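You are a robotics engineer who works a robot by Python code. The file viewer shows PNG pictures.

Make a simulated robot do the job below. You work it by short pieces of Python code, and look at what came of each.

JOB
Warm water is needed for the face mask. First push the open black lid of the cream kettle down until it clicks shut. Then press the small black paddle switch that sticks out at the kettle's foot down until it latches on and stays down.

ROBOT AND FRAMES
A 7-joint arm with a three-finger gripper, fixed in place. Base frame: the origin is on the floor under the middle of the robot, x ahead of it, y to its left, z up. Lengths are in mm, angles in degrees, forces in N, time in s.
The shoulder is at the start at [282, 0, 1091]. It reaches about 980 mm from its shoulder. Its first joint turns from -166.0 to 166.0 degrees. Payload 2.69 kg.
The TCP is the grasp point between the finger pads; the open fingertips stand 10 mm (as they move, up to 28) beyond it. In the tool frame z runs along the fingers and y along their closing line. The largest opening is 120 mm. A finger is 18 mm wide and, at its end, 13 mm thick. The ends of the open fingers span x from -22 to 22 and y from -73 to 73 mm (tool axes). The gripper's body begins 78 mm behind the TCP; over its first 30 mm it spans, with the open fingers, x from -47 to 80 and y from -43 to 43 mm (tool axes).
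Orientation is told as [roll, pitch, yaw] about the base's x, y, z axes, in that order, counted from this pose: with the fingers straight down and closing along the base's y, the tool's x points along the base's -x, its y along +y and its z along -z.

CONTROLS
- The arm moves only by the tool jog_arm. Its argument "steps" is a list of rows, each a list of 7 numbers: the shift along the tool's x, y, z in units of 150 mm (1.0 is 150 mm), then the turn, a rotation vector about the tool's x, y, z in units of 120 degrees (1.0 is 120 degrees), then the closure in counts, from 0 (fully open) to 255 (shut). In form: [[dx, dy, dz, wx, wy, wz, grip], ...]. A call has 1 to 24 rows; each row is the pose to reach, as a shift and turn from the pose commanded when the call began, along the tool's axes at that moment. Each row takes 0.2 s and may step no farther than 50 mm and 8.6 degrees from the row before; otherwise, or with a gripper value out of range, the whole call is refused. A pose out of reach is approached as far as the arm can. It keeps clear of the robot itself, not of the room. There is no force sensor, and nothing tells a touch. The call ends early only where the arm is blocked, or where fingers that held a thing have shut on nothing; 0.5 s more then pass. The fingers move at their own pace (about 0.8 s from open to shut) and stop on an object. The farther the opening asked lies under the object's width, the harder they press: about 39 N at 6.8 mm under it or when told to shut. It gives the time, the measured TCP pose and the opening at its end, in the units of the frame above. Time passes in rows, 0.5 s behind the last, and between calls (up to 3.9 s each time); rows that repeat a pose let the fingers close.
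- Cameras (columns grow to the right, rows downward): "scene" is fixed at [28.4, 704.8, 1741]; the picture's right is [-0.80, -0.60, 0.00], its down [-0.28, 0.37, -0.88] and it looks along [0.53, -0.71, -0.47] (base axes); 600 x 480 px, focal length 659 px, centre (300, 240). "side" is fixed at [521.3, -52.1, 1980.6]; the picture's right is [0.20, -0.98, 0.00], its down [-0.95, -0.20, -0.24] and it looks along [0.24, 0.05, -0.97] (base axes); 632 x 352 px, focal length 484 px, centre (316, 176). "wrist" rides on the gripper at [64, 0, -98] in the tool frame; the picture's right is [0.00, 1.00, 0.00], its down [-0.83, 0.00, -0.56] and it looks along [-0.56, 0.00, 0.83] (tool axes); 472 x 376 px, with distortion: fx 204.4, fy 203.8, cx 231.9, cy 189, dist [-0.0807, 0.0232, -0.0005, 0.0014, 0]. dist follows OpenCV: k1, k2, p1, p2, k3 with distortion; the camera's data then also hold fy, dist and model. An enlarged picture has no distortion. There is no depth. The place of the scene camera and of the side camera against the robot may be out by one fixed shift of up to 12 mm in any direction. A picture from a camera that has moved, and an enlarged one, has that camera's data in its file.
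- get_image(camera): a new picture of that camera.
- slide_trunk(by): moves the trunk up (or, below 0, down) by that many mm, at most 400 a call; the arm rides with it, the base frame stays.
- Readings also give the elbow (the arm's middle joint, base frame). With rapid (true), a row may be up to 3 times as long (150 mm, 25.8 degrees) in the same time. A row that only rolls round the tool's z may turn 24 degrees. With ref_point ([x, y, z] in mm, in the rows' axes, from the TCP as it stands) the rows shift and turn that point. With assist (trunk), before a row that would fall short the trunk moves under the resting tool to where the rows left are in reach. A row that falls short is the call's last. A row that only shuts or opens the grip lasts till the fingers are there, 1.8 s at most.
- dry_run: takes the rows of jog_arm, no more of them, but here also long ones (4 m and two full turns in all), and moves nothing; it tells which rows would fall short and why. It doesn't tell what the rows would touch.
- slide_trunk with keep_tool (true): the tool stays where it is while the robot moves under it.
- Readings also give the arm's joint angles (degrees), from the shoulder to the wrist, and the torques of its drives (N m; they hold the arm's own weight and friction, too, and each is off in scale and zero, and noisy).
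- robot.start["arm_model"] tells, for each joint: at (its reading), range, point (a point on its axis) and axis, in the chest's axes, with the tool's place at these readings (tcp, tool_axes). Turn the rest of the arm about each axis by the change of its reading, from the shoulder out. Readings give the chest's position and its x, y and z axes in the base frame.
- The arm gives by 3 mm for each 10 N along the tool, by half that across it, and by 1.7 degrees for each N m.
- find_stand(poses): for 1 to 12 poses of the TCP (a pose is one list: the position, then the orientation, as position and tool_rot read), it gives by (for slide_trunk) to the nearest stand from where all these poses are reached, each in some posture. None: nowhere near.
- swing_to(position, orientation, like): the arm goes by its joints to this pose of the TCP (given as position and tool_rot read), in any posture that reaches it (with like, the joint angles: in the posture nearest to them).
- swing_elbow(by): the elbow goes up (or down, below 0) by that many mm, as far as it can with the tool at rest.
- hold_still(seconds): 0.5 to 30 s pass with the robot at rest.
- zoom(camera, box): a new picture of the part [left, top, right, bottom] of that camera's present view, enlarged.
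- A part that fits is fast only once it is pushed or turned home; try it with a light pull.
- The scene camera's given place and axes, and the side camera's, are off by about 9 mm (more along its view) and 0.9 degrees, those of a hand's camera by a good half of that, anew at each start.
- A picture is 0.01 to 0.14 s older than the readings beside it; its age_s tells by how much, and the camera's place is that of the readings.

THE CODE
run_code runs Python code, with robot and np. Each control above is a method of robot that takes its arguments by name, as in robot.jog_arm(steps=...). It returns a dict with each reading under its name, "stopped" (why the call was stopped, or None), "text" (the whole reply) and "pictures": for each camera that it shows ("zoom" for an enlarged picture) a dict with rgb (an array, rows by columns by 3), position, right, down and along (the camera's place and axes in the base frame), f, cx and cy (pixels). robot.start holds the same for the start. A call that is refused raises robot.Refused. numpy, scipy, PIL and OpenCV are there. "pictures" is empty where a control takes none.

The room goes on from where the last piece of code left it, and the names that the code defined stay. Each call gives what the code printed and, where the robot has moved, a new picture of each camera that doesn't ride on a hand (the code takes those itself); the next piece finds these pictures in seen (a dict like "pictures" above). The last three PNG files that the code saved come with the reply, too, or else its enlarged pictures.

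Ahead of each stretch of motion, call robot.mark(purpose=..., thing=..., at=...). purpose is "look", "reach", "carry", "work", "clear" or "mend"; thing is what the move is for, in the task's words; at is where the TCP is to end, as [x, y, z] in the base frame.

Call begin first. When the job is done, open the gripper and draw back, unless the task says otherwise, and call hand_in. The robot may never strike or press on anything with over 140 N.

Request:
begin()

```text
The code runs in /workdir/runs/start0.
clock: 0.0
position: [369.2, -214.5, 1397.4]
tool_rot: [-0.1, -0.1, 0.0]
finger_gap: 120.2
joint angles: [35.7, -19.3, -18.9, 87.1, -6.6, 111.1, -56.0]
joint torques: [0.58, -1.54, 1.42, -7.52, 0.12, 0.02, -0.04]
elbow: [198.7, 47.0, 1473.8]
trunk travel left (down, up): [-388.0, 198.0]
chest position: [281.9, -0.2, 1089.1]
chest axes: [[1.0, -0.0002, -0.0006], [0.0002, 1.0, 0.0], [0.0006, 0.0, 1.0]]
at 0 s; pictures: scene, side
```

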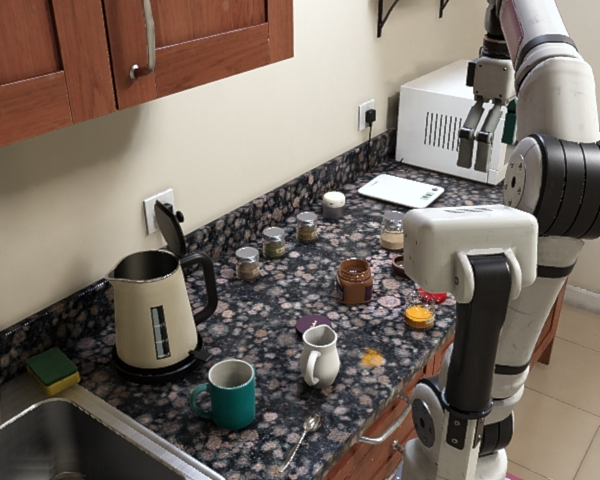

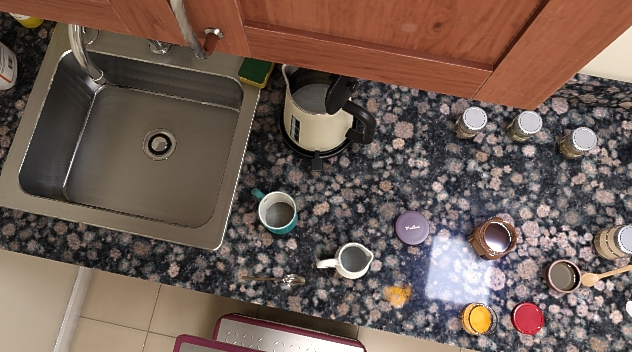

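```python
from PIL import Image
print({k:v for k,v in robot.start.items() if k not in('pictures',)})
def sv(p,n,s=1):
    im=Image.fromarray(np.asarray(p['rgb']).astype(np.uint8))
    if s!=1: im=im.resize((int(im.width*s),int(im.height*s)),Image.LANCZOS)
    im.save(n)
z1=robot.zoom(camera='scene',box=[80,180,260,400])['pictures']['zoom']
z2=robot.zoom(camera='side',box=[260,50,400,190])['pictures']['zoom']
for z in (z1,z2): print({k:(v if k!='rgb' else v.shape) for k,v in z.items()})
for c,z in robot.start['pictures'].items(): print(c,{k:(v if k!='rgb' else v.shape) for k,v in z.items()})
sv(z1,'z1.png');sv(z2,'z2.png')
```

```text
{'stopped': None, 'text': 'clock: 0.0\nposition: [369.2, -214.5, 1397.4]\ntool_rot: [-0.1, -0.1, 0.0]\nfinger_gap: 120.2\njoint angles: [35.7, -19.3, -18.9, 87.1, -6.6, 111.1, -56.0]\njoint torques: [0.58, -1.54, 1.42, -7.52, 0.12, 0.02, -0.04]\nelbow: [198.7, 47.0, 1473.8]\ntrunk travel left (down, up): [-388.0, 198.0]\nchest position: [281.9, -0.2, 1089.1]\nchest axes: [[1.0, -0.0002, -0.0006], [0.0002, 1.0, 0.0], [0.0006, 0.0, 1.0]]', 'clock': 0.0, 'position': [369.2, -214.5, 1397.4], 'tool_rot': [-0.1, -0.1, 0.0], 'finger_gap': 120.2, 'joint angles': [35.7, -19.3, -18.9, 87.1, -6.6, 111.1, -56.0], 'joint torques': [0.58, -1.54, 1.42, -7.52, 0.12, 0.02, -0.04], 'elbow': [198.7, 47.0, 1473.8], 'trunk travel left (down, up)': [-388.0, 198.0], 'chest position': [281.9, -0.2, 1089.1], 'chest axes': [[1.0, -0.0002, -0.0006], [0.0002, 1.0, 0.0], [0.0006, 0.0, 1.0]], 'arm_model': {'at': [35.7, -19.27, -18.89, 87.1, -6.56, 111.08, -55.96], 'range': [[-164.0, 164.0], [-84.0, 118.0], [-147.0, 147.0], [2.0, 147.0], [-164.0, 164.0], [-115.0, 115.0], [-172.0, 172.0]], 'point': [[-0.5, 0.0, -156.4], [-0.6, 0.0, 1.4], [-32.2, 22.7, 112.4], [-85.3, 45.3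, 383.6], [-38.5, -31.8, 459.4], [84.9, -214.7, 544.5], [84.9, -214.7, 474.5]], 'axis': [[0.0006, 0.0, -1.0], [0.5835, 0.8121, 0.0003], [-0.2685, 0.1925, 0.9438], [0.8002, 0.59, 0.1073], [0.522, -0.7733, 0.3599], [0.8287, 0.5596, 0.0006], [0.0007, 0.0001, -1.0]], 'slides': [False, False, False, False, False, False, False], 'tcp': [85.1, -214.7, 309.1], 'tool_axes': [[-1.0, 0.0002, -0.0007], [0.0002, 1.0, 0.0001], [0.0007, 0.0001, -1.0]]}}
{'position': array([  28.4,  704.8, 1741. ]), 'right': array([-0.8029, -0.5961,  0.    ]), 'down': array([-0.278 ,  0.3745, -0.8846]), 'along': array([ 0.5272, -0.7102, -0.4664]), 'f': 1438.7, 'cx': 583.6, 'cy': 130.9, 'age_s': 0.042, 'rgb': (480, 600, 3)}
{'position': array([ 521.3,  -52.1, 1980.6]), 'right': array([ 0.2028, -0.9792,  0.    ]), 'down': array([-0.9503, -0.1968, -0.2414]), 'along': array([ 0.2363,  0.049 , -0.9704]), 'f': 1215.8, 'cx': 280.8, 'cy': 316.8, 'age_s': 0.023, 'rgb': (352, 632, 3)}
scene {'position': array([  28.4,  704.8, 1741. ]), 'right': array([-0.8029, -0.5961,  0.    ]), 'down': array([-0.278 ,  0.3745, -0.8846]), 'along': array([ 0.5272, -0.7102, -0.4664]), 'f': 659.4, 'cx': 300.0, 'cy': 240.0, 'age_s': 0.042, 'rgb': (480, 600, 3)}
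wrist {'position': array([ 305.4, -215.2, 1495. ]), 'right': array([-3.e-03,  1.e+00, -4.e-04]), 'down': array([0.8312, 0.0027, 0.556 ]), 'along': array([ 0.5559,  0.0013, -0.8312]), 'f': 204.4, 'cx': 231.9, 'cy': 189.0, 'fy': 203.8, 'dist': array([-0.0807,  0.0232, -0.0005,  0.0014,  0.    ]), 'model': 'radial', 'age_s': 0.036, 'rgb': (376, 472, 3)}
side {'position': array([ 521.3,  -52.1, 1980.6]), 'right': array([ 0.2028, -0.9792,  0.    ]), 'down': array([-0.9503, -0.1968, -0.2414]), 'along': array([ 0.2363,  0.049 , -0.9704]), 'f': 483.6, 'cx': 316.0, 'cy': 176.0, 'age_s': 0.023, 'rgb': (352, 632, 3)}
at 0 s; pictures: z1.png, z2.png
```

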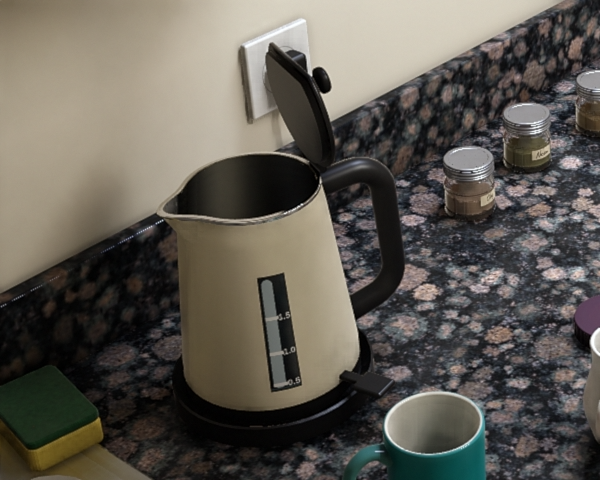

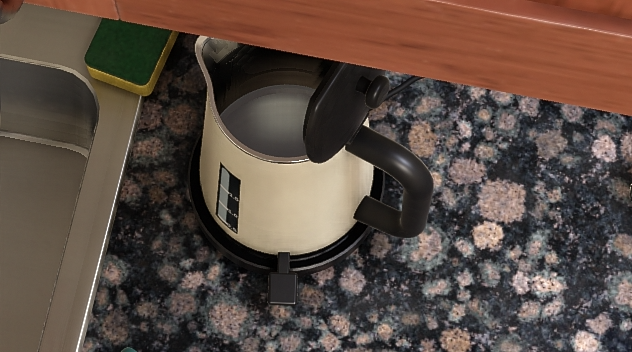

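```python
z3=robot.zoom(camera='scene',box=[100,185,225,285])['pictures']['zoom']
z4=robot.zoom(camera='side',box=[274,55,379,125])['pictures']['zoom']
z5=robot.zoom(camera='scene',box=[105,300,225,396])['pictures']['zoom']
sv(z3,'z3.png',1.5);sv(z4,'z4.png',1.5);sv(z5,'z5.png',1.5)
```

```text
at 0 s; pictures: z3.png, z4.png, z5.png
```

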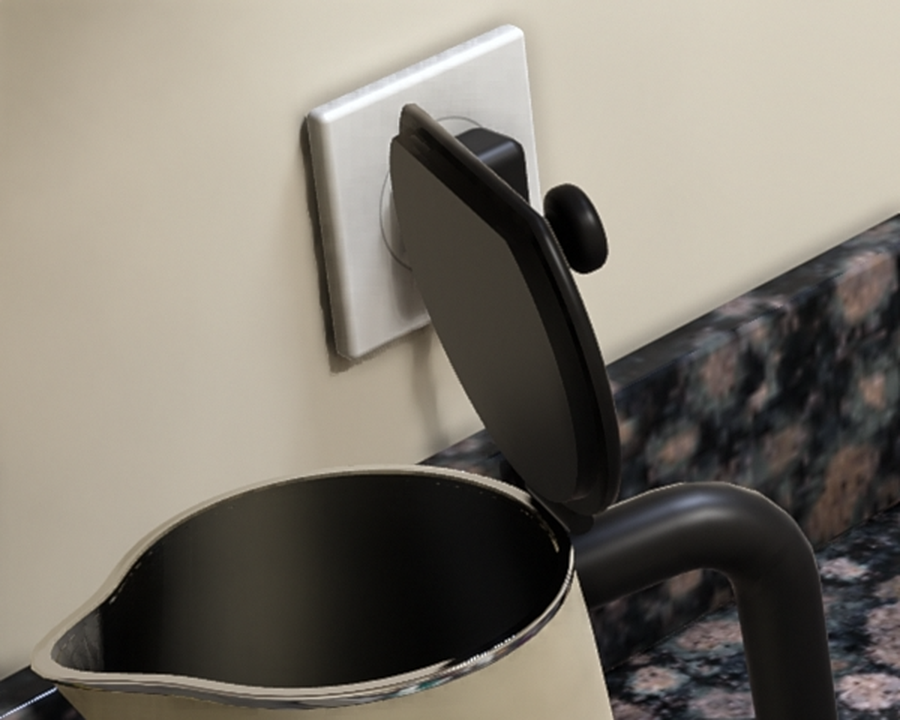

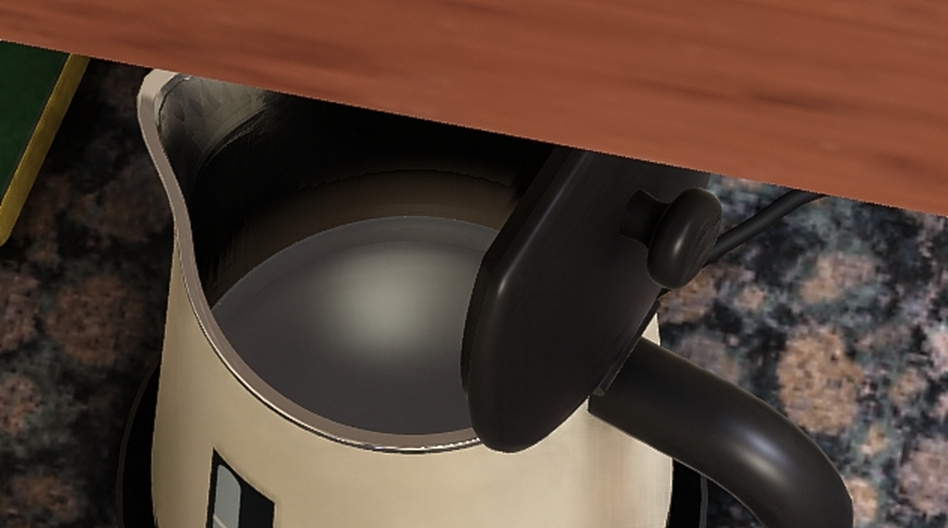

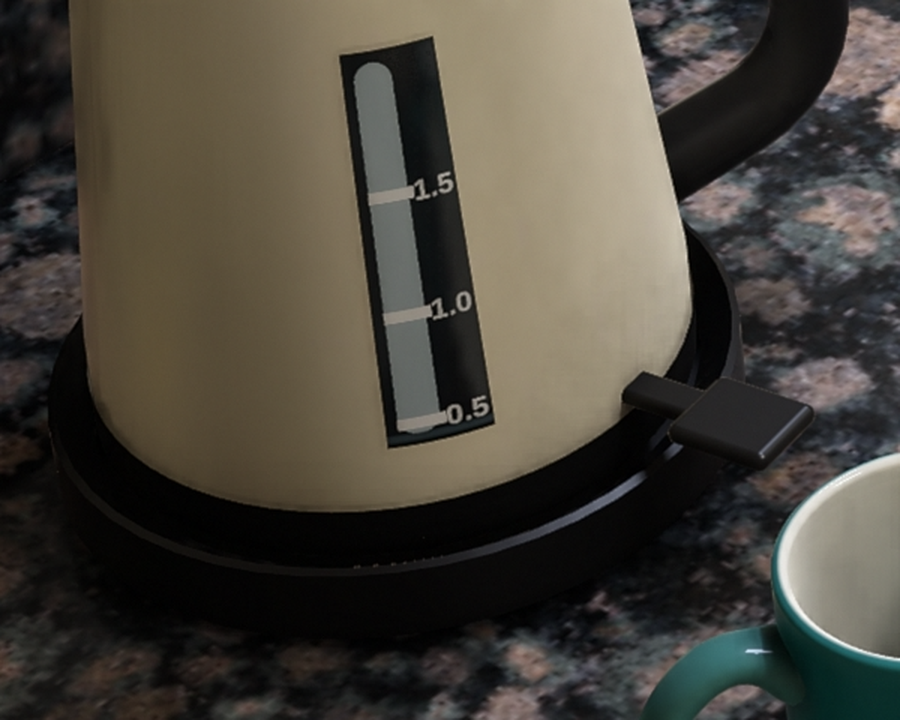

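```python
z6=robot.zoom(camera='side',box=[274,115,379,175])['pictures']['zoom']
w0=robot.get_image(camera='wrist')['pictures']['wrist']
sv(z6,'z6.png',1.5);sv(w0,'w0.png',2); sv(robot.start['pictures']['scene'],'s0.png',2)
```

```text
at 0 s; pictures: z6.png, w0.png, s0.png
```

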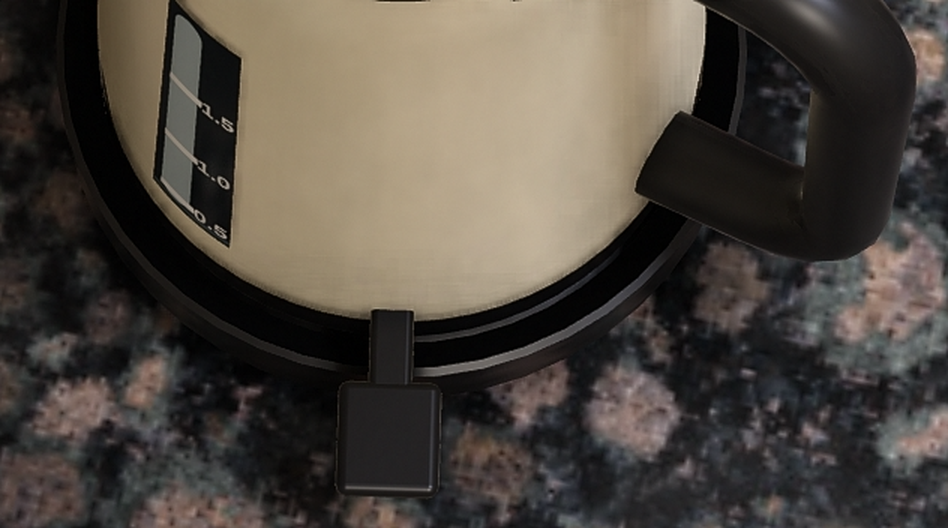

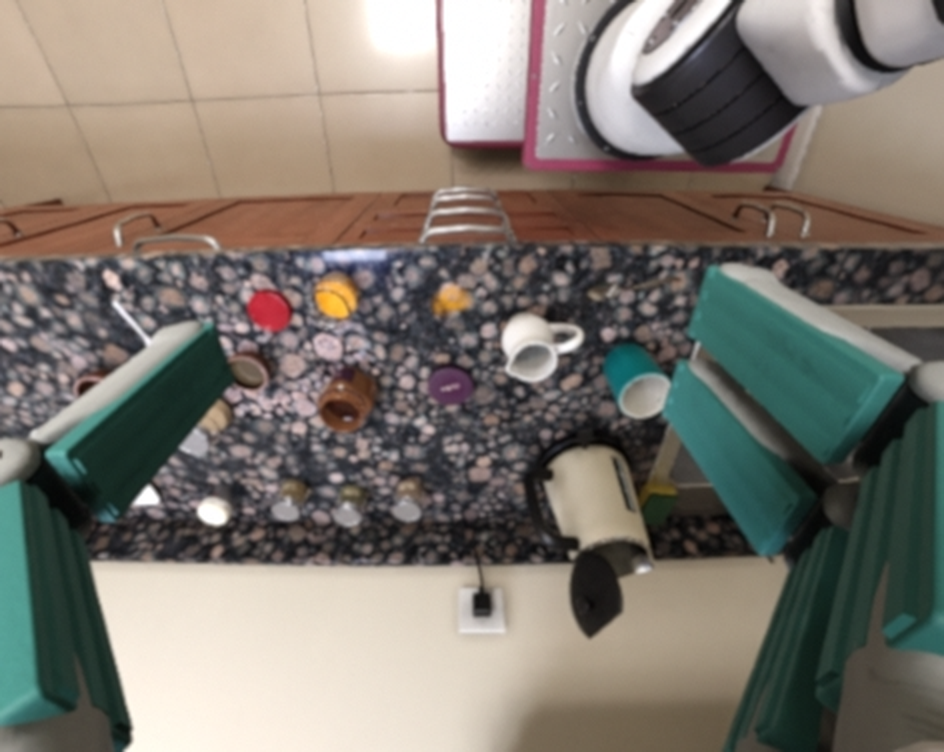

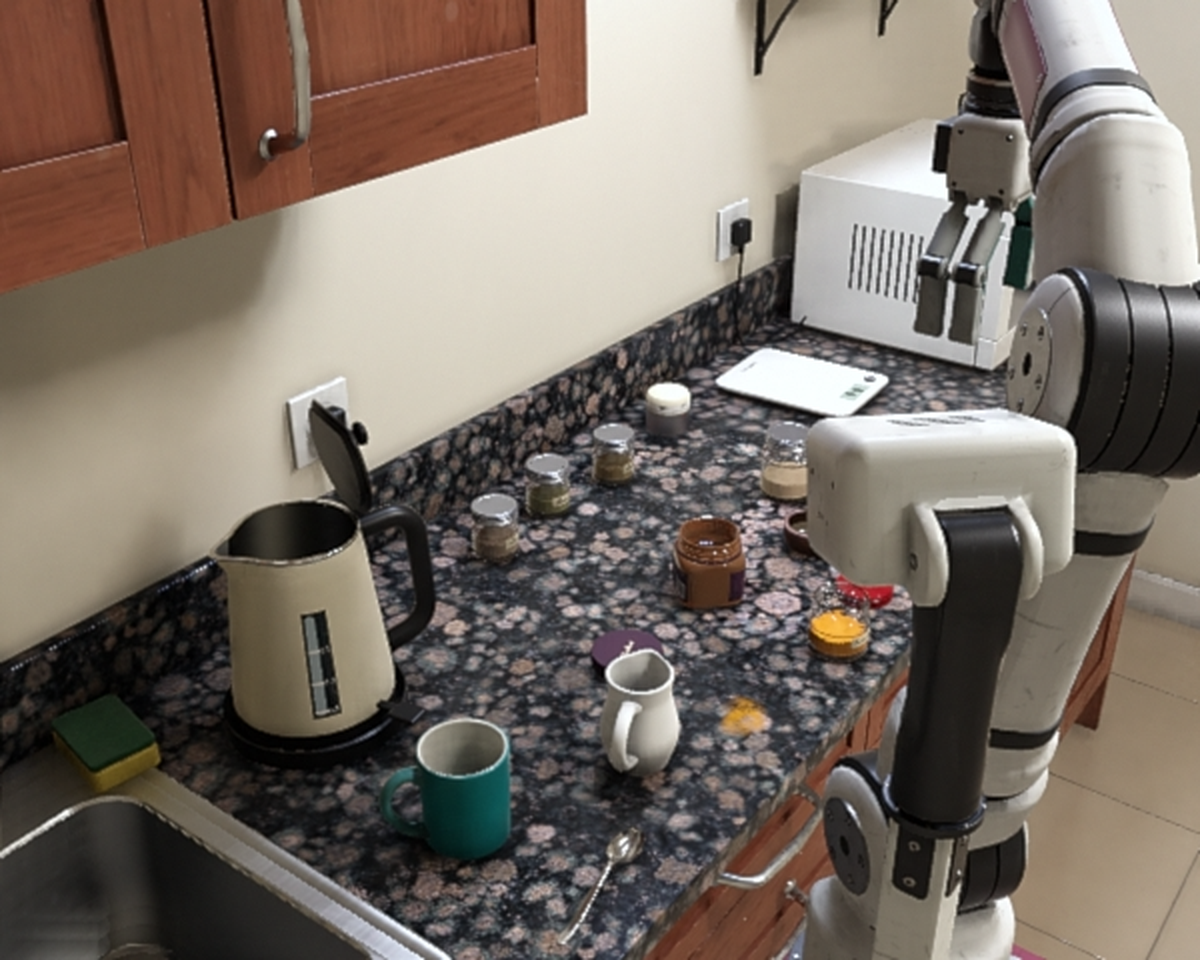

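```python
z7=robot.zoom(camera='wrist',box=[230,200,380,325])['pictures']['zoom']
sv(z7,'z7.png',2)
print({k:(v if k!='rgb' else v.shape) for k,v in z7.items()})
def ray(p,u,v,s=1):
    u=(u+0.5)/s-0.5 if False else u/s; v=v/s
    x=(u-p['cx'])/p['f']; y=(v-p['cy'])/p.get('fy',p['f'])
    if 'dist' in p and p['dist'] is not None:
        import cv2
        K=np.array([[p['f'],0,p['cx']],[0,p['fy'],p['cy']],[0,0,1]])
        x,y=cv2.undistortPoints(np.array([[[u,v]]],float),K,np.array(p['dist'])).ravel()
    d=x*np.array(p['right'])+y*np.array(p['down'])+np.array(p['along'])
    return np.array(p['position'],float),d/np.linalg.norm(d)
def tri(*rs):
    A=np.zeros((3,3));b=np.zeros(3)
    for o,d in rs:
        M=np.eye(3)-np.outer(d,d);A+=M;b+=M@o
    x=np.linalg.solve(A,b)
    return x.round(1),[round(float(np.linalg.norm(np.cross(x-o,d))),1) for o,d in rs]
def onz(r,z):
    o,d=r; return (o+d*(z-o[2])/d[2]).round(1)
def proj(p,X,s=1):
    X=np.asarray(X,float)-p['position']; a=X@p['along']
    x=X@p['right']/a;y=X@p['down']/a
    if 'dist' in p and p['dist'] is not None:
        k1,k2,p1,p2,k3=p['dist'];r2=x*x+y*y;c=1+k1*r2+k2*r2*r2
        x,y=x*c+2*p1*x*y+p2*(r2+2*x*x),y*c+p1*(r2+2*y*y)+2*p2*x*y
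    return np.stack([(p['cx']+p['f']*x)*s,(p['cy']+p.get('fy',p['f'])*y)*s],-1)
print('knob',tri(ray(z3,580,228,1.5),ray(z4,688,238,1.5)))
print('spout',tri(ray(z3,35,662,1.5),ray(z4,150,75,1.5)))
print('paddle',tri(ray(z5,742,415,1.5),ray(z6,388,435,1.5)))
print('paddle root',tri(ray(z5,634,381,1.5),ray(z6,392,311,1.5)))
print('gauge bot R',tri(ray(z5,495,423,1.5),ray(z6,229,247,1.5)))
print('gauge bot L',tri(ray(z5,388,447,1.5),ray(z6,154,180,1.5)))
print('gauge top R',tri(ray(z5,433,37,1.5),ray(z6,241,58,1.5)))
print('hinge',tri(ray(z3,578,522,1.5),ray(z4,603,385,1.5)))
```

```text
{'position': array([ 305.4, -215.2, 1495. ]), 'right': array([-3.e-03,  1.e+00, -4.e-04]), 'down': array([0.8312, 0.0027, 0.556 ]), 'along': array([ 0.5559,  0.0013, -0.8312]), 'f': 573.6, 'cx': 18.5, 'cy': -31.0, 'age_s': 0.036, 'rgb': (376, 472, 3)}
knob (array([ 873.8,  -50. , 1207. ]), [6.1, 6.1])
spout (array([ 928.7,   94. , 1125.7]), [5.1, 5.1])
paddle (array([ 7.915e+02, -6.000e-01,  9.527e+02]), [7.2, 7.2])
paddle root (array([823.9,   5.2, 952.4]), [6.7, 6.7])
gauge bot R (array([829. ,  47.9, 963.2]), [6.6, 6.6])
gauge bot L (array([842.9,  70.4, 963.2]), [6.0, 6.0])
gauge top R (array([ 839.8,   43.8, 1073.3]), [6.0, 6.0])
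hinge (array([ 868. ,  -35.5, 1127.6]), [5.3, 5.3])
at 0 s; pictures: z7.png
```

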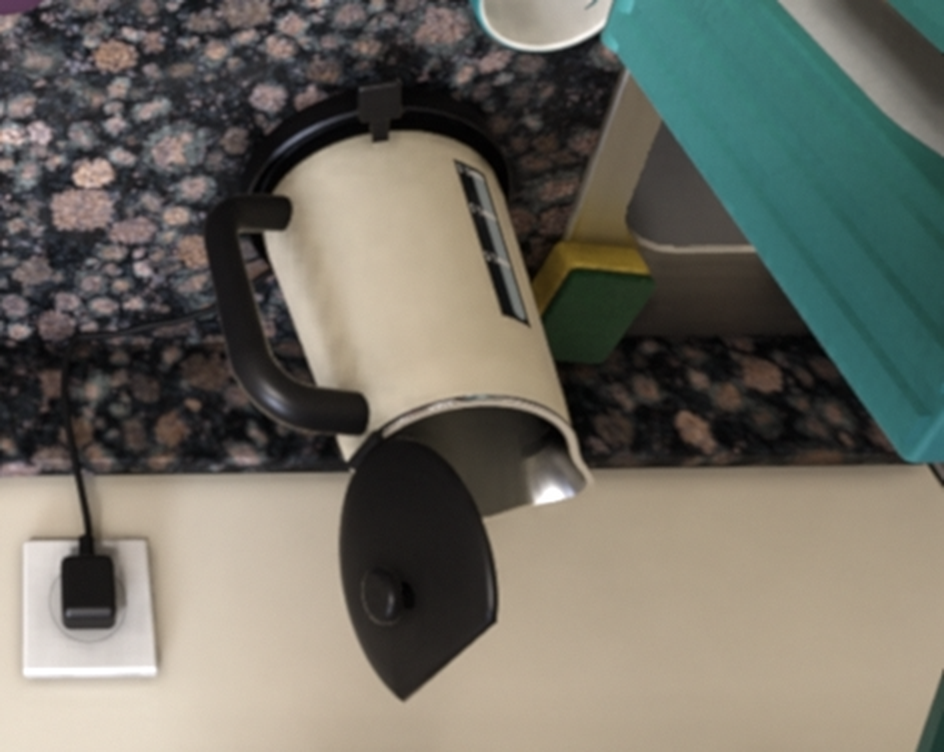

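```python
z8=robot.zoom(camera='scene',box=[170,200,470,440])['pictures']['zoom']
z9=robot.zoom(camera='side',box=[230,95,630,345])['pictures']['zoom']
z10=robot.zoom(camera='wrist',box=[110,110,350,300])['pictures']['zoom']
sv(z8,'z8.png',2);sv(z9,'z9.png',2);sv(z10,'z10.png',2)
```

```text
at 0 s; pictures: z8.png, z9.png, z10.png
```

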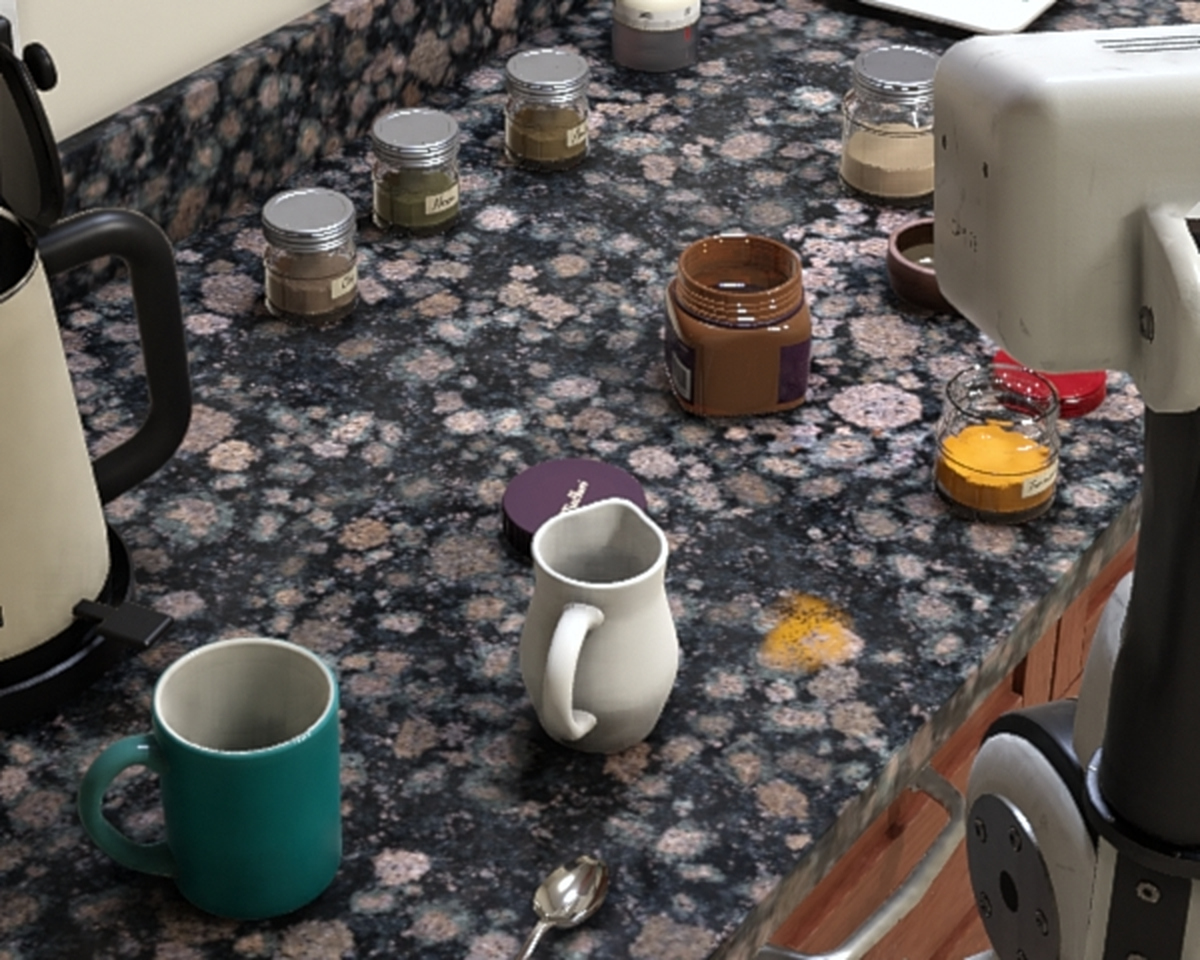

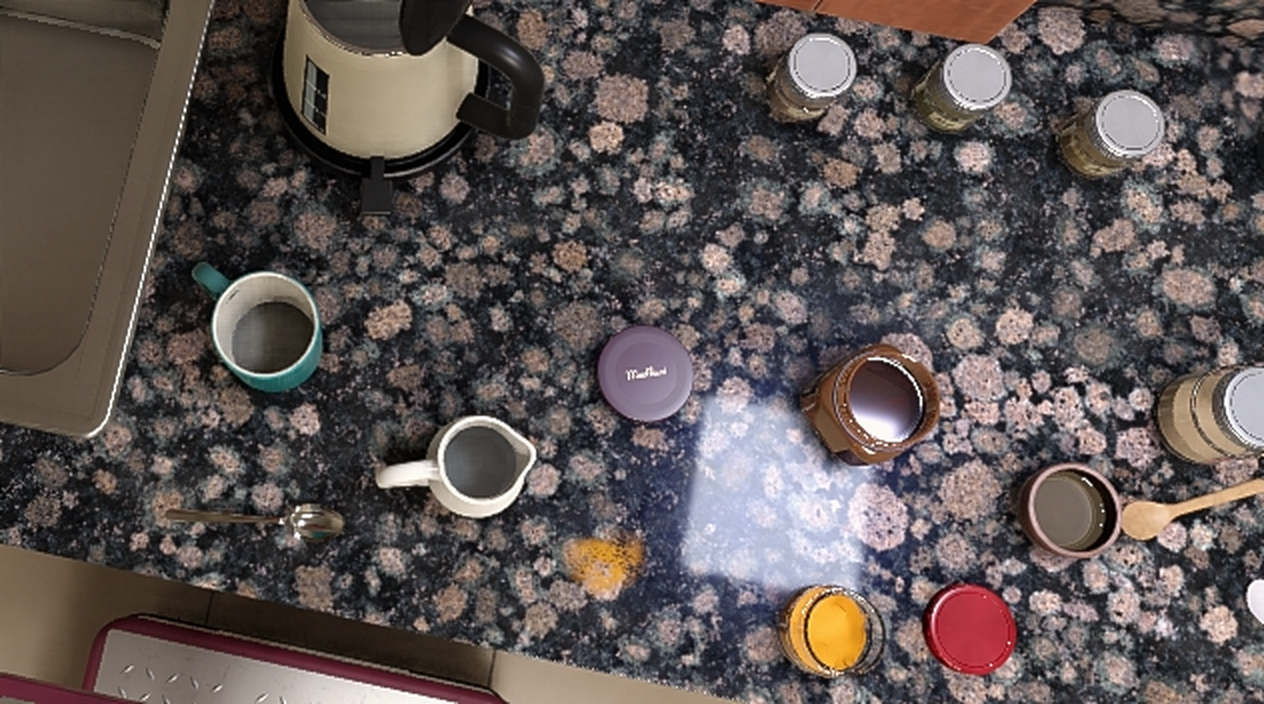

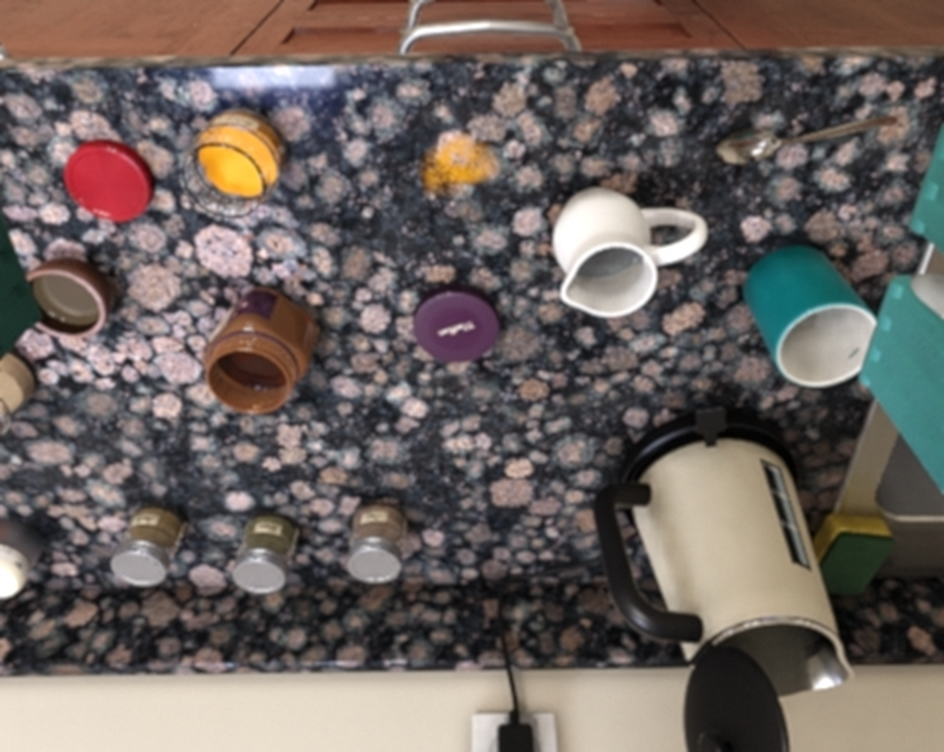

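```python
from scipy.optimize import least_squares
from scipy.spatial.transform import Rotation as Rot
S0=robot.start['pictures']['scene'];D0=robot.start['pictures']['side']
# obs: name -> list of (cam, pic,u,v,s)
obs={
'knob':[('sc',z3,580,228,1.5),('sd',z4,688,238,1.5),('w',z7,382,595,2)],
'spout':[('sc',z3,35,662,1.5),('w',z7,590,483,2)],
'paddle':[('sc',z5,742,415,1.5),('sd',z6,388,435,1.5),('w',z7,380,102,2)],
'proot':[('sc',z5,634,381,1.5),('sd',z6,392,311,1.5),('w',z7,380,141,2)],
'gbr':[('sc',z5,495,423,1.5),('sd',z6,229,247,1.5),('w',z7,455,160,2)],
'gbl':[('sc',z5,388,447,1.5),('sd',z6,154,180,1.5),('w',z7,484,170,2)],
'gtr':[('sc',z5,433,37,1.5),('sd',z6,241,58,1.5),('w',z7,502,315,2)],
'gtl':[('sc',z5,340,55,1.5),('sd',z4,214,450,1.5),('w',z7,530,326,2)],
'lidn':[('sc',z3,541,218,1.5),('sd',z4,495,265,1.5),('w',z7,495,622,2)],
'lidf':[('sc',z3,410,104,1.5),('w',z7,404,699,2)],
'j1':[('sc',z8,309,209,2),('sd',z9,822,65,2),('w',z10,375,563,2)],
'j2':[('sc',z8,415,128,2),('sd',z9,977,76,2),('w',z10,259,574,2)],
'j3':[('sc',z8,547,67,2),('sd',z9,1129,122,2),('w',z10,138,567,2)],
'purple':[('sc',z8,575,497,2),('sd',z9,646,373,2),('w',z10,456,328,2)],
'mug':[('sc',z8,246,695,2),('sd',z9,264,323,2),('w',z10,826,345,2)],
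'spot1':[('sc',z8,876,405,2),('sd',z9,877,517,2),('w',z10,223,250,2)],
'spot2':[('sc',z8,231,455,2),('sd',z9,605,137,2),('w',z10,518,467,2)],
'spot3':[('sc',z8,401,864,2),('sd',z9,303,419,2),('w',z10,753,226,2)],
'spot4':[('sc',z8,497,217,2),('sd',z9,972,157,2),('w',z10,238,501,2)],
'spot5':[('sc',z8,782,798,2),('sd',z9,451,604,2),('w',z10,599,96,2)],
}
def corr(p,c,x):
    # returns corrected camera
    q=dict(p)
    A=np.array([p['right'],p['down'],p['along']]).T
    if c=='w':
        R=A@Rot.from_rotvec(np.radians(x[3:])).as_matrix(); q['position']=p['position']+A@x[:3]
    else:
        R=A@Rot.from_rotvec(np.radians(x[3:])).as_matrix(); q['position']=p['position']+A@x[:3]
    q['right'],q['down'],q['along']=R.T
    return q
def BA(obs,known=[],flat=('spot1','spot2','spot3','spot4','spot5')):
    names=list(obs)
    X0=np.array([tri(*[ray(p,u,v,s) for c,p,u,v,s in obs[n]])[0] for n in names])
    ci={'sc':0,'sd':1,'w':2}
    sig=np.array([[8,8,11,.6,.6,.6],[8,8,11,.6,.6,.6],[3,3,4,.35,.35,.35]])
    def f(x):
        C=x[:18].reshape(3,6);X=x[18:].reshape(-1,3);r=list((C/sig).ravel())
        for n,P in zip(names,X):
            for c,p,u,v,s in obs[n]:
                q=corr(p,c,C[ci[c]]);dist=np.linalg.norm(P-q['position'])
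                r+=list((proj(q,P,s)-[u,v])/s/p['f']*dist/1.0)
        for P,c,p,u,v,s in known:
            q=corr(p,c,C[ci[c]]);dist=np.linalg.norm(P-q['position'])
            r+=list((proj(q,P,s)-[u,v])/s/p['f']*dist/1.5)
        zs=np.array([X[names.index(n)][2] for n in flat]); r+=list((zs-zs.mean())/0.5)
        return np.array(r)
    s=least_squares(f,np.r_[np.zeros(18),X0.ravel()])
    C=s.x[:18].reshape(3,6);X=dict(zip(names,s.x[18:].reshape(-1,3)))
    cov=np.linalg.inv(s.jac.T@s.jac);sd=np.sqrt(np.diag(cov))[18:].reshape(-1,3)
    print('cost',s.cost,len(s.fun),len(s.x));print(C.round(2))
    for n,e in zip(names,sd): print(n,X[n].round(1),e.round(1))
    return {k:C[i] for k,i in ci.items()},X
np.set_printoptions(suppress=True)
C,X=BA(obs)
```

```text
cost 31.187620611304613 139 78
[[  5.11 -12.23   1.33  -0.32  -0.51  -0.36]
 [  0.93   7.02 -16.73  -0.05   0.18  -0.41]
 [  1.52  -0.31   4.85  -0.05  -0.1    0.47]]
knob [ 874.5  -50.7 1210. ] [6.6 4.1 5.1]
spout [ 925.7   95.8 1126.6] [7.2 4.8 5.9]
paddle [789.8  -1.8 956.1] [6.2 4.3 7.2]
proot [822.9   4.  955.4] [6.5 4.4 7.2]
gbr [826.7  48.  968.2] [6.5 4.5 7.1]
gbl [840.6  70.3 965.8] [6.7 4.6 7.1]
gtr [ 838.2   43.6 1077.4] [6.4 4.4 6.1]
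gtl [ 849.9   62.5 1076.5] [6.5 4.5 6.2]
lidn [ 845.7  -11.3 1236.4] [6.2 4.1 4.9]
lidf [ 922.1  -38.7 1235.6] [7.1 4.2 5. ]
j1 [ 961.9 -325.8  980.5] [8.1 5.2 7.1]
j2 [ 979.4 -447.8  979.4] [8.5 6.1 7.2]
j3 [ 966.1 -569.6  979.5] [8.6 7.1 7.3]
purple [ 699.  -237.1  934.6] [5.7 4.3 7.4]
mug [ 663.3   54.4 1010.7] [5.1 4.2 6.6]
spot1 [ 629.3 -434.7  916.2] [5.4 5.4 7.5]
spot2 [ 890.  -175.8  915.9] [7.4 4.6 7.5]
spot3 [609.6  16.5 916. ] [5.  4.1 7.5]
spot4 [ 937.  -477.1  916.2] [8.2 6.3 7.5]
spot5 [ 496.8 -123.6  916.2] [4.3 3.8 7.5]
at 0 s; pictures: none, as the robot has not moved
```

```python
def cr(c,p,u,v,s=1): return ray(corr(p,c,C[c]),u,v,s)
print('cab corner',tri(cr('sc',S0,587,114,2),cr('sd',D0,535,110)))
print('cab door gap',tri(cr('sc',S0,235,221,2),cr('sd',D0,250,57)))
print('cab knob',tri(cr('sc',S0,267,145,2),cr('sd',D0,214,33)))
for u,v in[(0,146),(150,98),(293,57)]: print(onz(cr('sc',S0,u,v),1460))
print('socket', tri(cr('sc',z3,312,112,1.5),cr('w',z7,156,675,2)),tri(cr('sc',z3,520,27,1.5),cr('w',z7,24,677,2)))
# rim
rim=[('sc',z3,u,v,1.5) for u,v in[(130,557),(200,505),(290,474),(380,467),(470,477),(570,570),(540,615),(480,655),(400,685),(320,694),(240,688)]]+[('sd',z4,u,v,1.5) for u,v in[(190,280),(215,335),(260,385),(330,427),(400,443),(460,440)]]+[('w',z7,u,v,2) for u,v in [(400,418),(450,401),(510,402),(550,415)]]
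def f(x):
    return [np.linalg.norm(onz_(cr(*r),x[2])[:2]-x[:2])-x[3] for r in rim]
def onz_(r,z):
    o,d=r; return (o+d*(z-o[2])/d[2])
s=least_squares(f,[895,20,1128,60]);print(s.x,s.fun.round(1))
print('hinge',tri(cr('sc',z3,578,522,1.5),cr('sd',z4,603,385,1.5)))
print('handle top',tri(cr('sc',z3,775,540,1.5),cr('sd',z4,790,480,1.5),cr('w',z7,265,395,2)))
print('handle root',tri(cr('sc',z3,580,565,1.5),cr('sd',z4,618,378,1.5),cr('w',z7,365,413,2)))
for n,(u,v) in dict(a=(340,383),b=(438,383),c=(439,494),d=(339,494)).items(): print(n,onz(cr('sd',z6,u,v,1.5),956))
for n,(u,v) in dict(a=(668,428),b=(724,377),c=(814,408),d=(762,460)).items(): print(n,onz(cr('sc',z5,u,v,1.5),956))
zz=robot.zoom(camera='side',box=[130,0,632,170])['pictures']['zoom'];sv(zz,'zz.png',2)
zg=robot.zoom(camera='scene',box=[410,10,600,190])['pictures']['zoom'];sv(zg,'zg.png',2)
```

```text
cab corner (array([ 764.8, -257.3, 1481.4]), [1.4, 1.4])
cab door gap (array([ 791.8,   97.3, 1454. ]), [22.3, 22.3])
cab knob (array([ 759.3,  109.3, 1525.3]), [2.0, 2.0])
[ 815.3  291.7 1460. ]
[ 829.8   28.7 1460. ]
[ 825.7 -332.2 1460. ]
socket (array([1093.4, -141.6, 1148.9]), [1.3, 1.3]) (array([1091. , -224.3, 1149.8]), [2.2, 2.2])
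[ 900.17100601   18.59764095 1127.68482904   58.51053789] [-0.3  0.1  1.1 -0.5 -0.9  0.3 -0.1  0.1  1.5  0.5 -0.9  0.8  0.4 -0.2
 -0.   0.3  0.4  0.   0.3 -1.9 -1.1]
hinge (array([ 868.5,  -36.5, 1129.2]), [1.1, 1.1])
handle top (array([ 858.6,  -90.8, 1108.1]), [6.4, 2.7, 4.6])
handle root (array([ 874.5,  -38.3, 1114.5]), [1.4, 2.6, 2.5])
a [800.8  12.6 956. ]
b [806.  -11.7 956. ]
c [777.6 -18.  956. ]
d [772.3   6.7 956. ]
a [800.4  13.8 956. ]
b [804. -10. 956.]
c [776.4 -14.8 956. ]
d [772.2   8.5 956. ]
at 0 s; pictures: zz.png, zg.png
```

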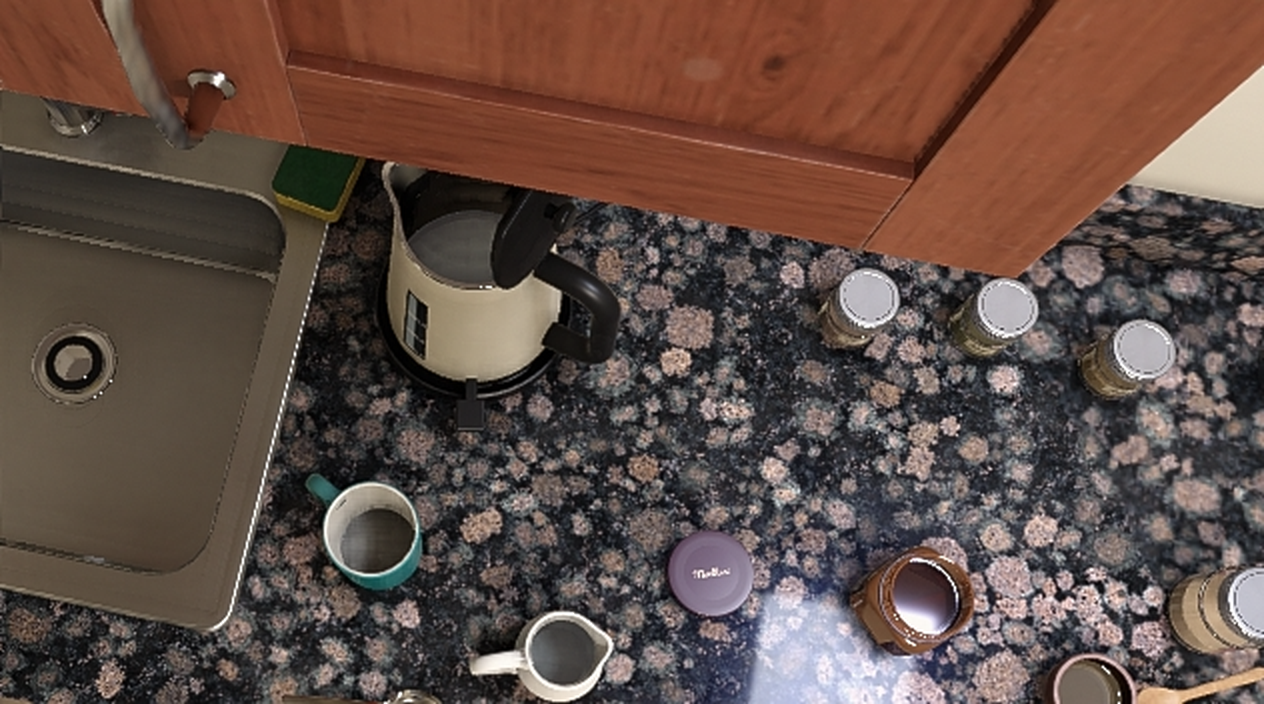

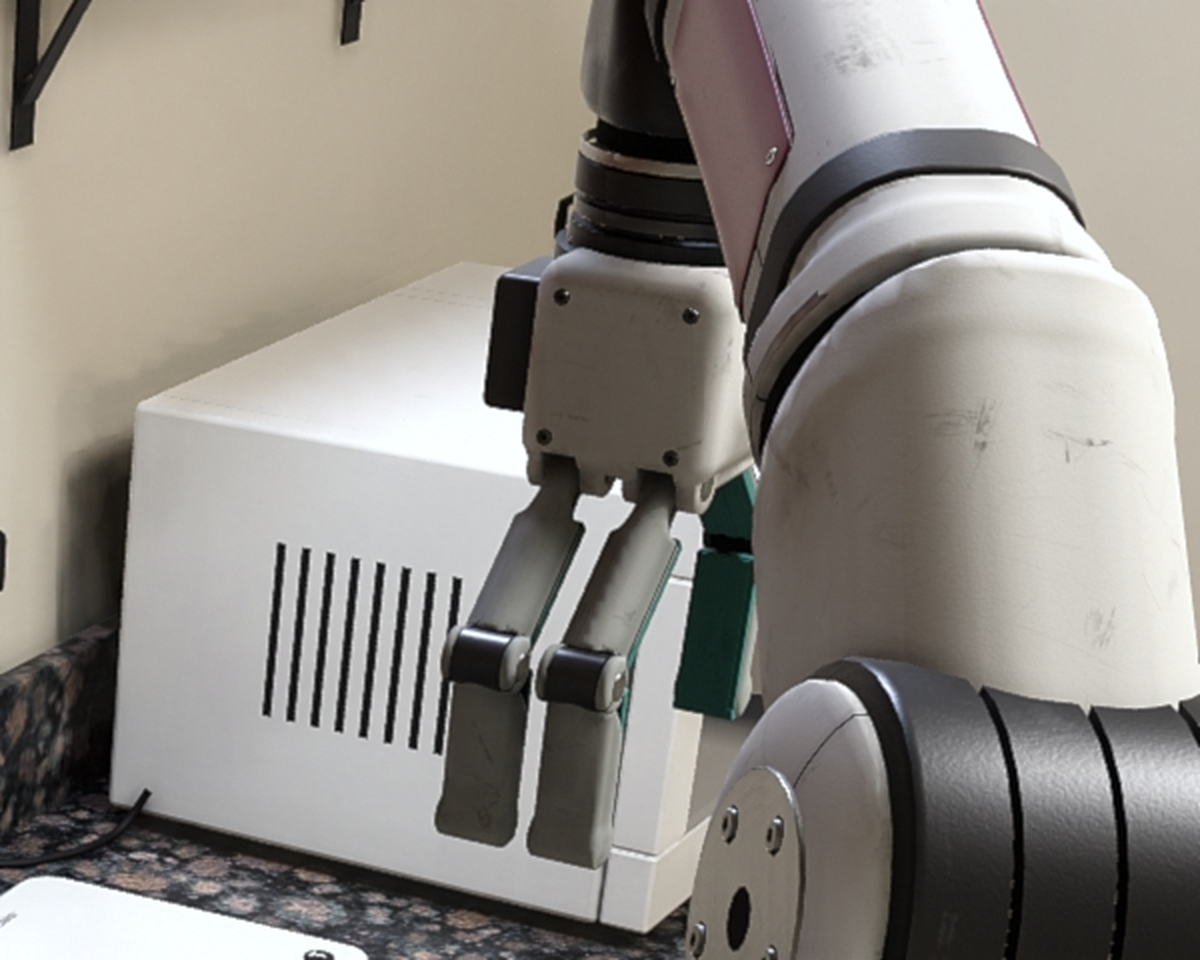

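```python
from scipy.spatial.transform import Slerp
R0=np.diag([-1.,1,-1])
def Rof(rpy): return Rot.from_euler('xyz',rpy,degrees=True).as_matrix()@R0
def rpyof(R): return Rot.from_matrix(R@R0.T).as_euler('xyz',degrees=True)
cmd=[np.array(robot.start['position']),Rof(robot.start['tool_rot'])]
def rows(poses,grip,base=None):
    p0,Rb=base or cmd; out=[]
    for i,(p,R) in enumerate(poses):
        g=grip[i] if hasattr(grip,'__len__') else grip
        out.append([*map(float,Rb.T@(p-p0)/150),*map(float,np.degrees(Rot.from_matrix(Rb.T@R).as_rotvec())/120),int(g)])
    return out
def stepsz(poses):
    ps=[tuple(cmd)]+list(poses)
    return max(np.linalg.norm(a[0]-b[0]) for a,b in zip(ps,ps[1:])),max(np.degrees(Rot.from_matrix(a[1].T@b[1]).magnitude()) for a,b in zip(ps,ps[1:]))
def go(poses,grip):
    global last
    r=robot.jog_arm(steps=rows(poses,grip)); last=r
    print(r['text'])
    if r['stopped'] is None: cmd[0],cmd[1]=poses[-1][0].copy(),poses[-1][1].copy()
    else: cmd[0],cmd[1]=np.array(r['position']),Rof(r['tool_rot']); print('STOPPED',r['stopped'])
    return r
def sl(Ra,Rb,t): return Slerp([0,1],Rot.from_matrix([Ra,Rb]))(np.clip(t,0,1)).as_matrix()
sm=lambda t:(lambda t:t*t*(3-2*t))(np.clip(t,0,1))
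def cabd(P):
    return np.linalg.norm([max(765-P[0],0),max(-257-P[1],0),max(1481-P[2],0)])
u=np.array([np.cos(np.radians(71)),np.sin(np.radians(71)),0]);ez=np.array([0,0,1.])
Ra=Rof([0,-60,58]);tipT=np.array([0,-3,28.])
tip=X['knob']-Ra[:,2]*40
pa=tip-Ra@tipT
N=18
P=[(cmd[0]+(pa-cmd[0])*sm(i/N),sl(cmd[1],Ra,sm(i/(N-2)))) for i in range(1,N+1)]
print(pa,stepsz(P),[round(cabd(p-235*R[:,2])) for p,R in P])
print(robot.dry_run(steps=rows(P,255))['text'])
Re=Rof([0,-35,50]);pe=np.array([905,32,1155])-Re@tipT
Rp=Rof([-18,0,100]);print(Rp)
pp=np.array([787,-2,945])-Rp@np.array([0,0,28])
print(robot.dry_run(steps=rows([(pa,Ra),(pe,Re),(np.array([770,-10,1190.]),sl(Re,Rp,.6)),(pp,Rp)],255))['text'])
```

```text
[ 840.75287863  -99.01531187 1244.0115858 ] (np.float64(42.25399980797005), np.float64(7.6000590746782875)) [395, 390, 381, 370, 355, 337, 315, 289, 259, 227, 194, 166, 145, 133, 127, 125, 125, 125]
every row is in reach
[[ 0.17364818 -0.93660783  0.30432233]
 [-0.98480775 -0.16514923  0.05366024]
 [ 0.         -0.30901699 -0.95105652]]
every row is in reach
at 0 s; pictures: scene, side
```

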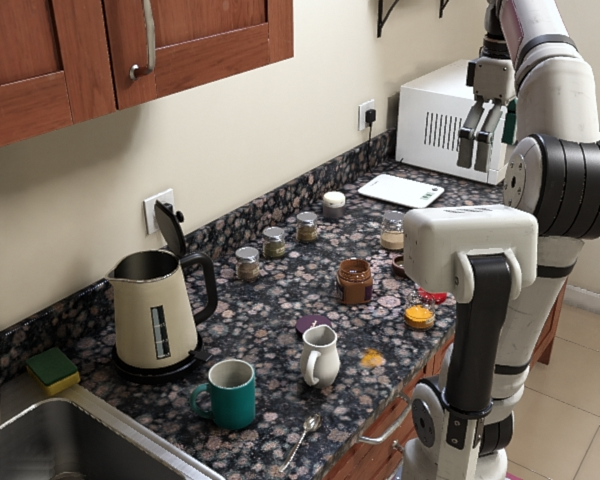

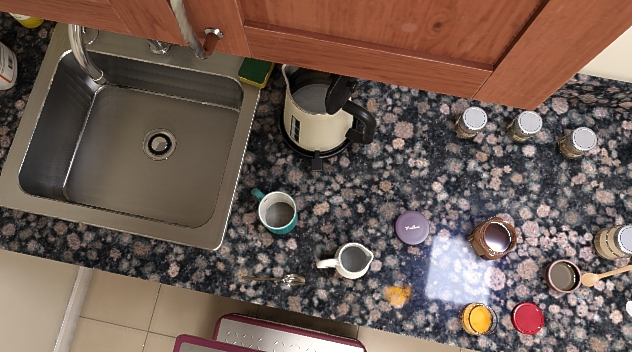

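```python
robot.mark(purpose='reach',thing='open black lid of the cream kettle',at=[round(float(a),1) for a in pa])
r=go(P,[min(255,int(255*(i+1)/7)) for i in range(N)])
r1=r
w1=robot.get_image(camera='wrist')['pictures']['wrist'];sv(w1,'w1.png',2)
a1=robot.zoom(camera='scene',box=[120,160,245,260])['pictures']['zoom'];sv(a1,'a1.png',1.5)
b1=robot.zoom(camera='side',box=[300,55,425,125])['pictures']['zoom'];sv(b1,'b1.png',1.5)
```

```text
clock: 4.6
position: [838.2, -99.5, 1245.4]
tool_rot: [0.3, -60.0, 57.7]
finger_gap: 0.2
joint angles: [18.7, 22.7, -17.5, 86.9, 67.0, 85.2, -108.4]
joint torques: [0.14, -18.66, -0.35, -8.12, 1.47, 0.38, -0.02]
elbow: [452.1, -69.6, 1439.2]
joints allow a turn about the tool's z of: [280.0, -60.0]
trunk travel left (down, up): [-388.0, 198.0]
chest position: [282.3, -0.3, 1089.0]
chest axes: [[1.0, 0.0, -0.0009], [0.0, 1.0, 0.0002], [0.0009, -0.0002, 1.0]]
at 5 s; pictures: scene, side, w1.png, a1.png, b1.png
```

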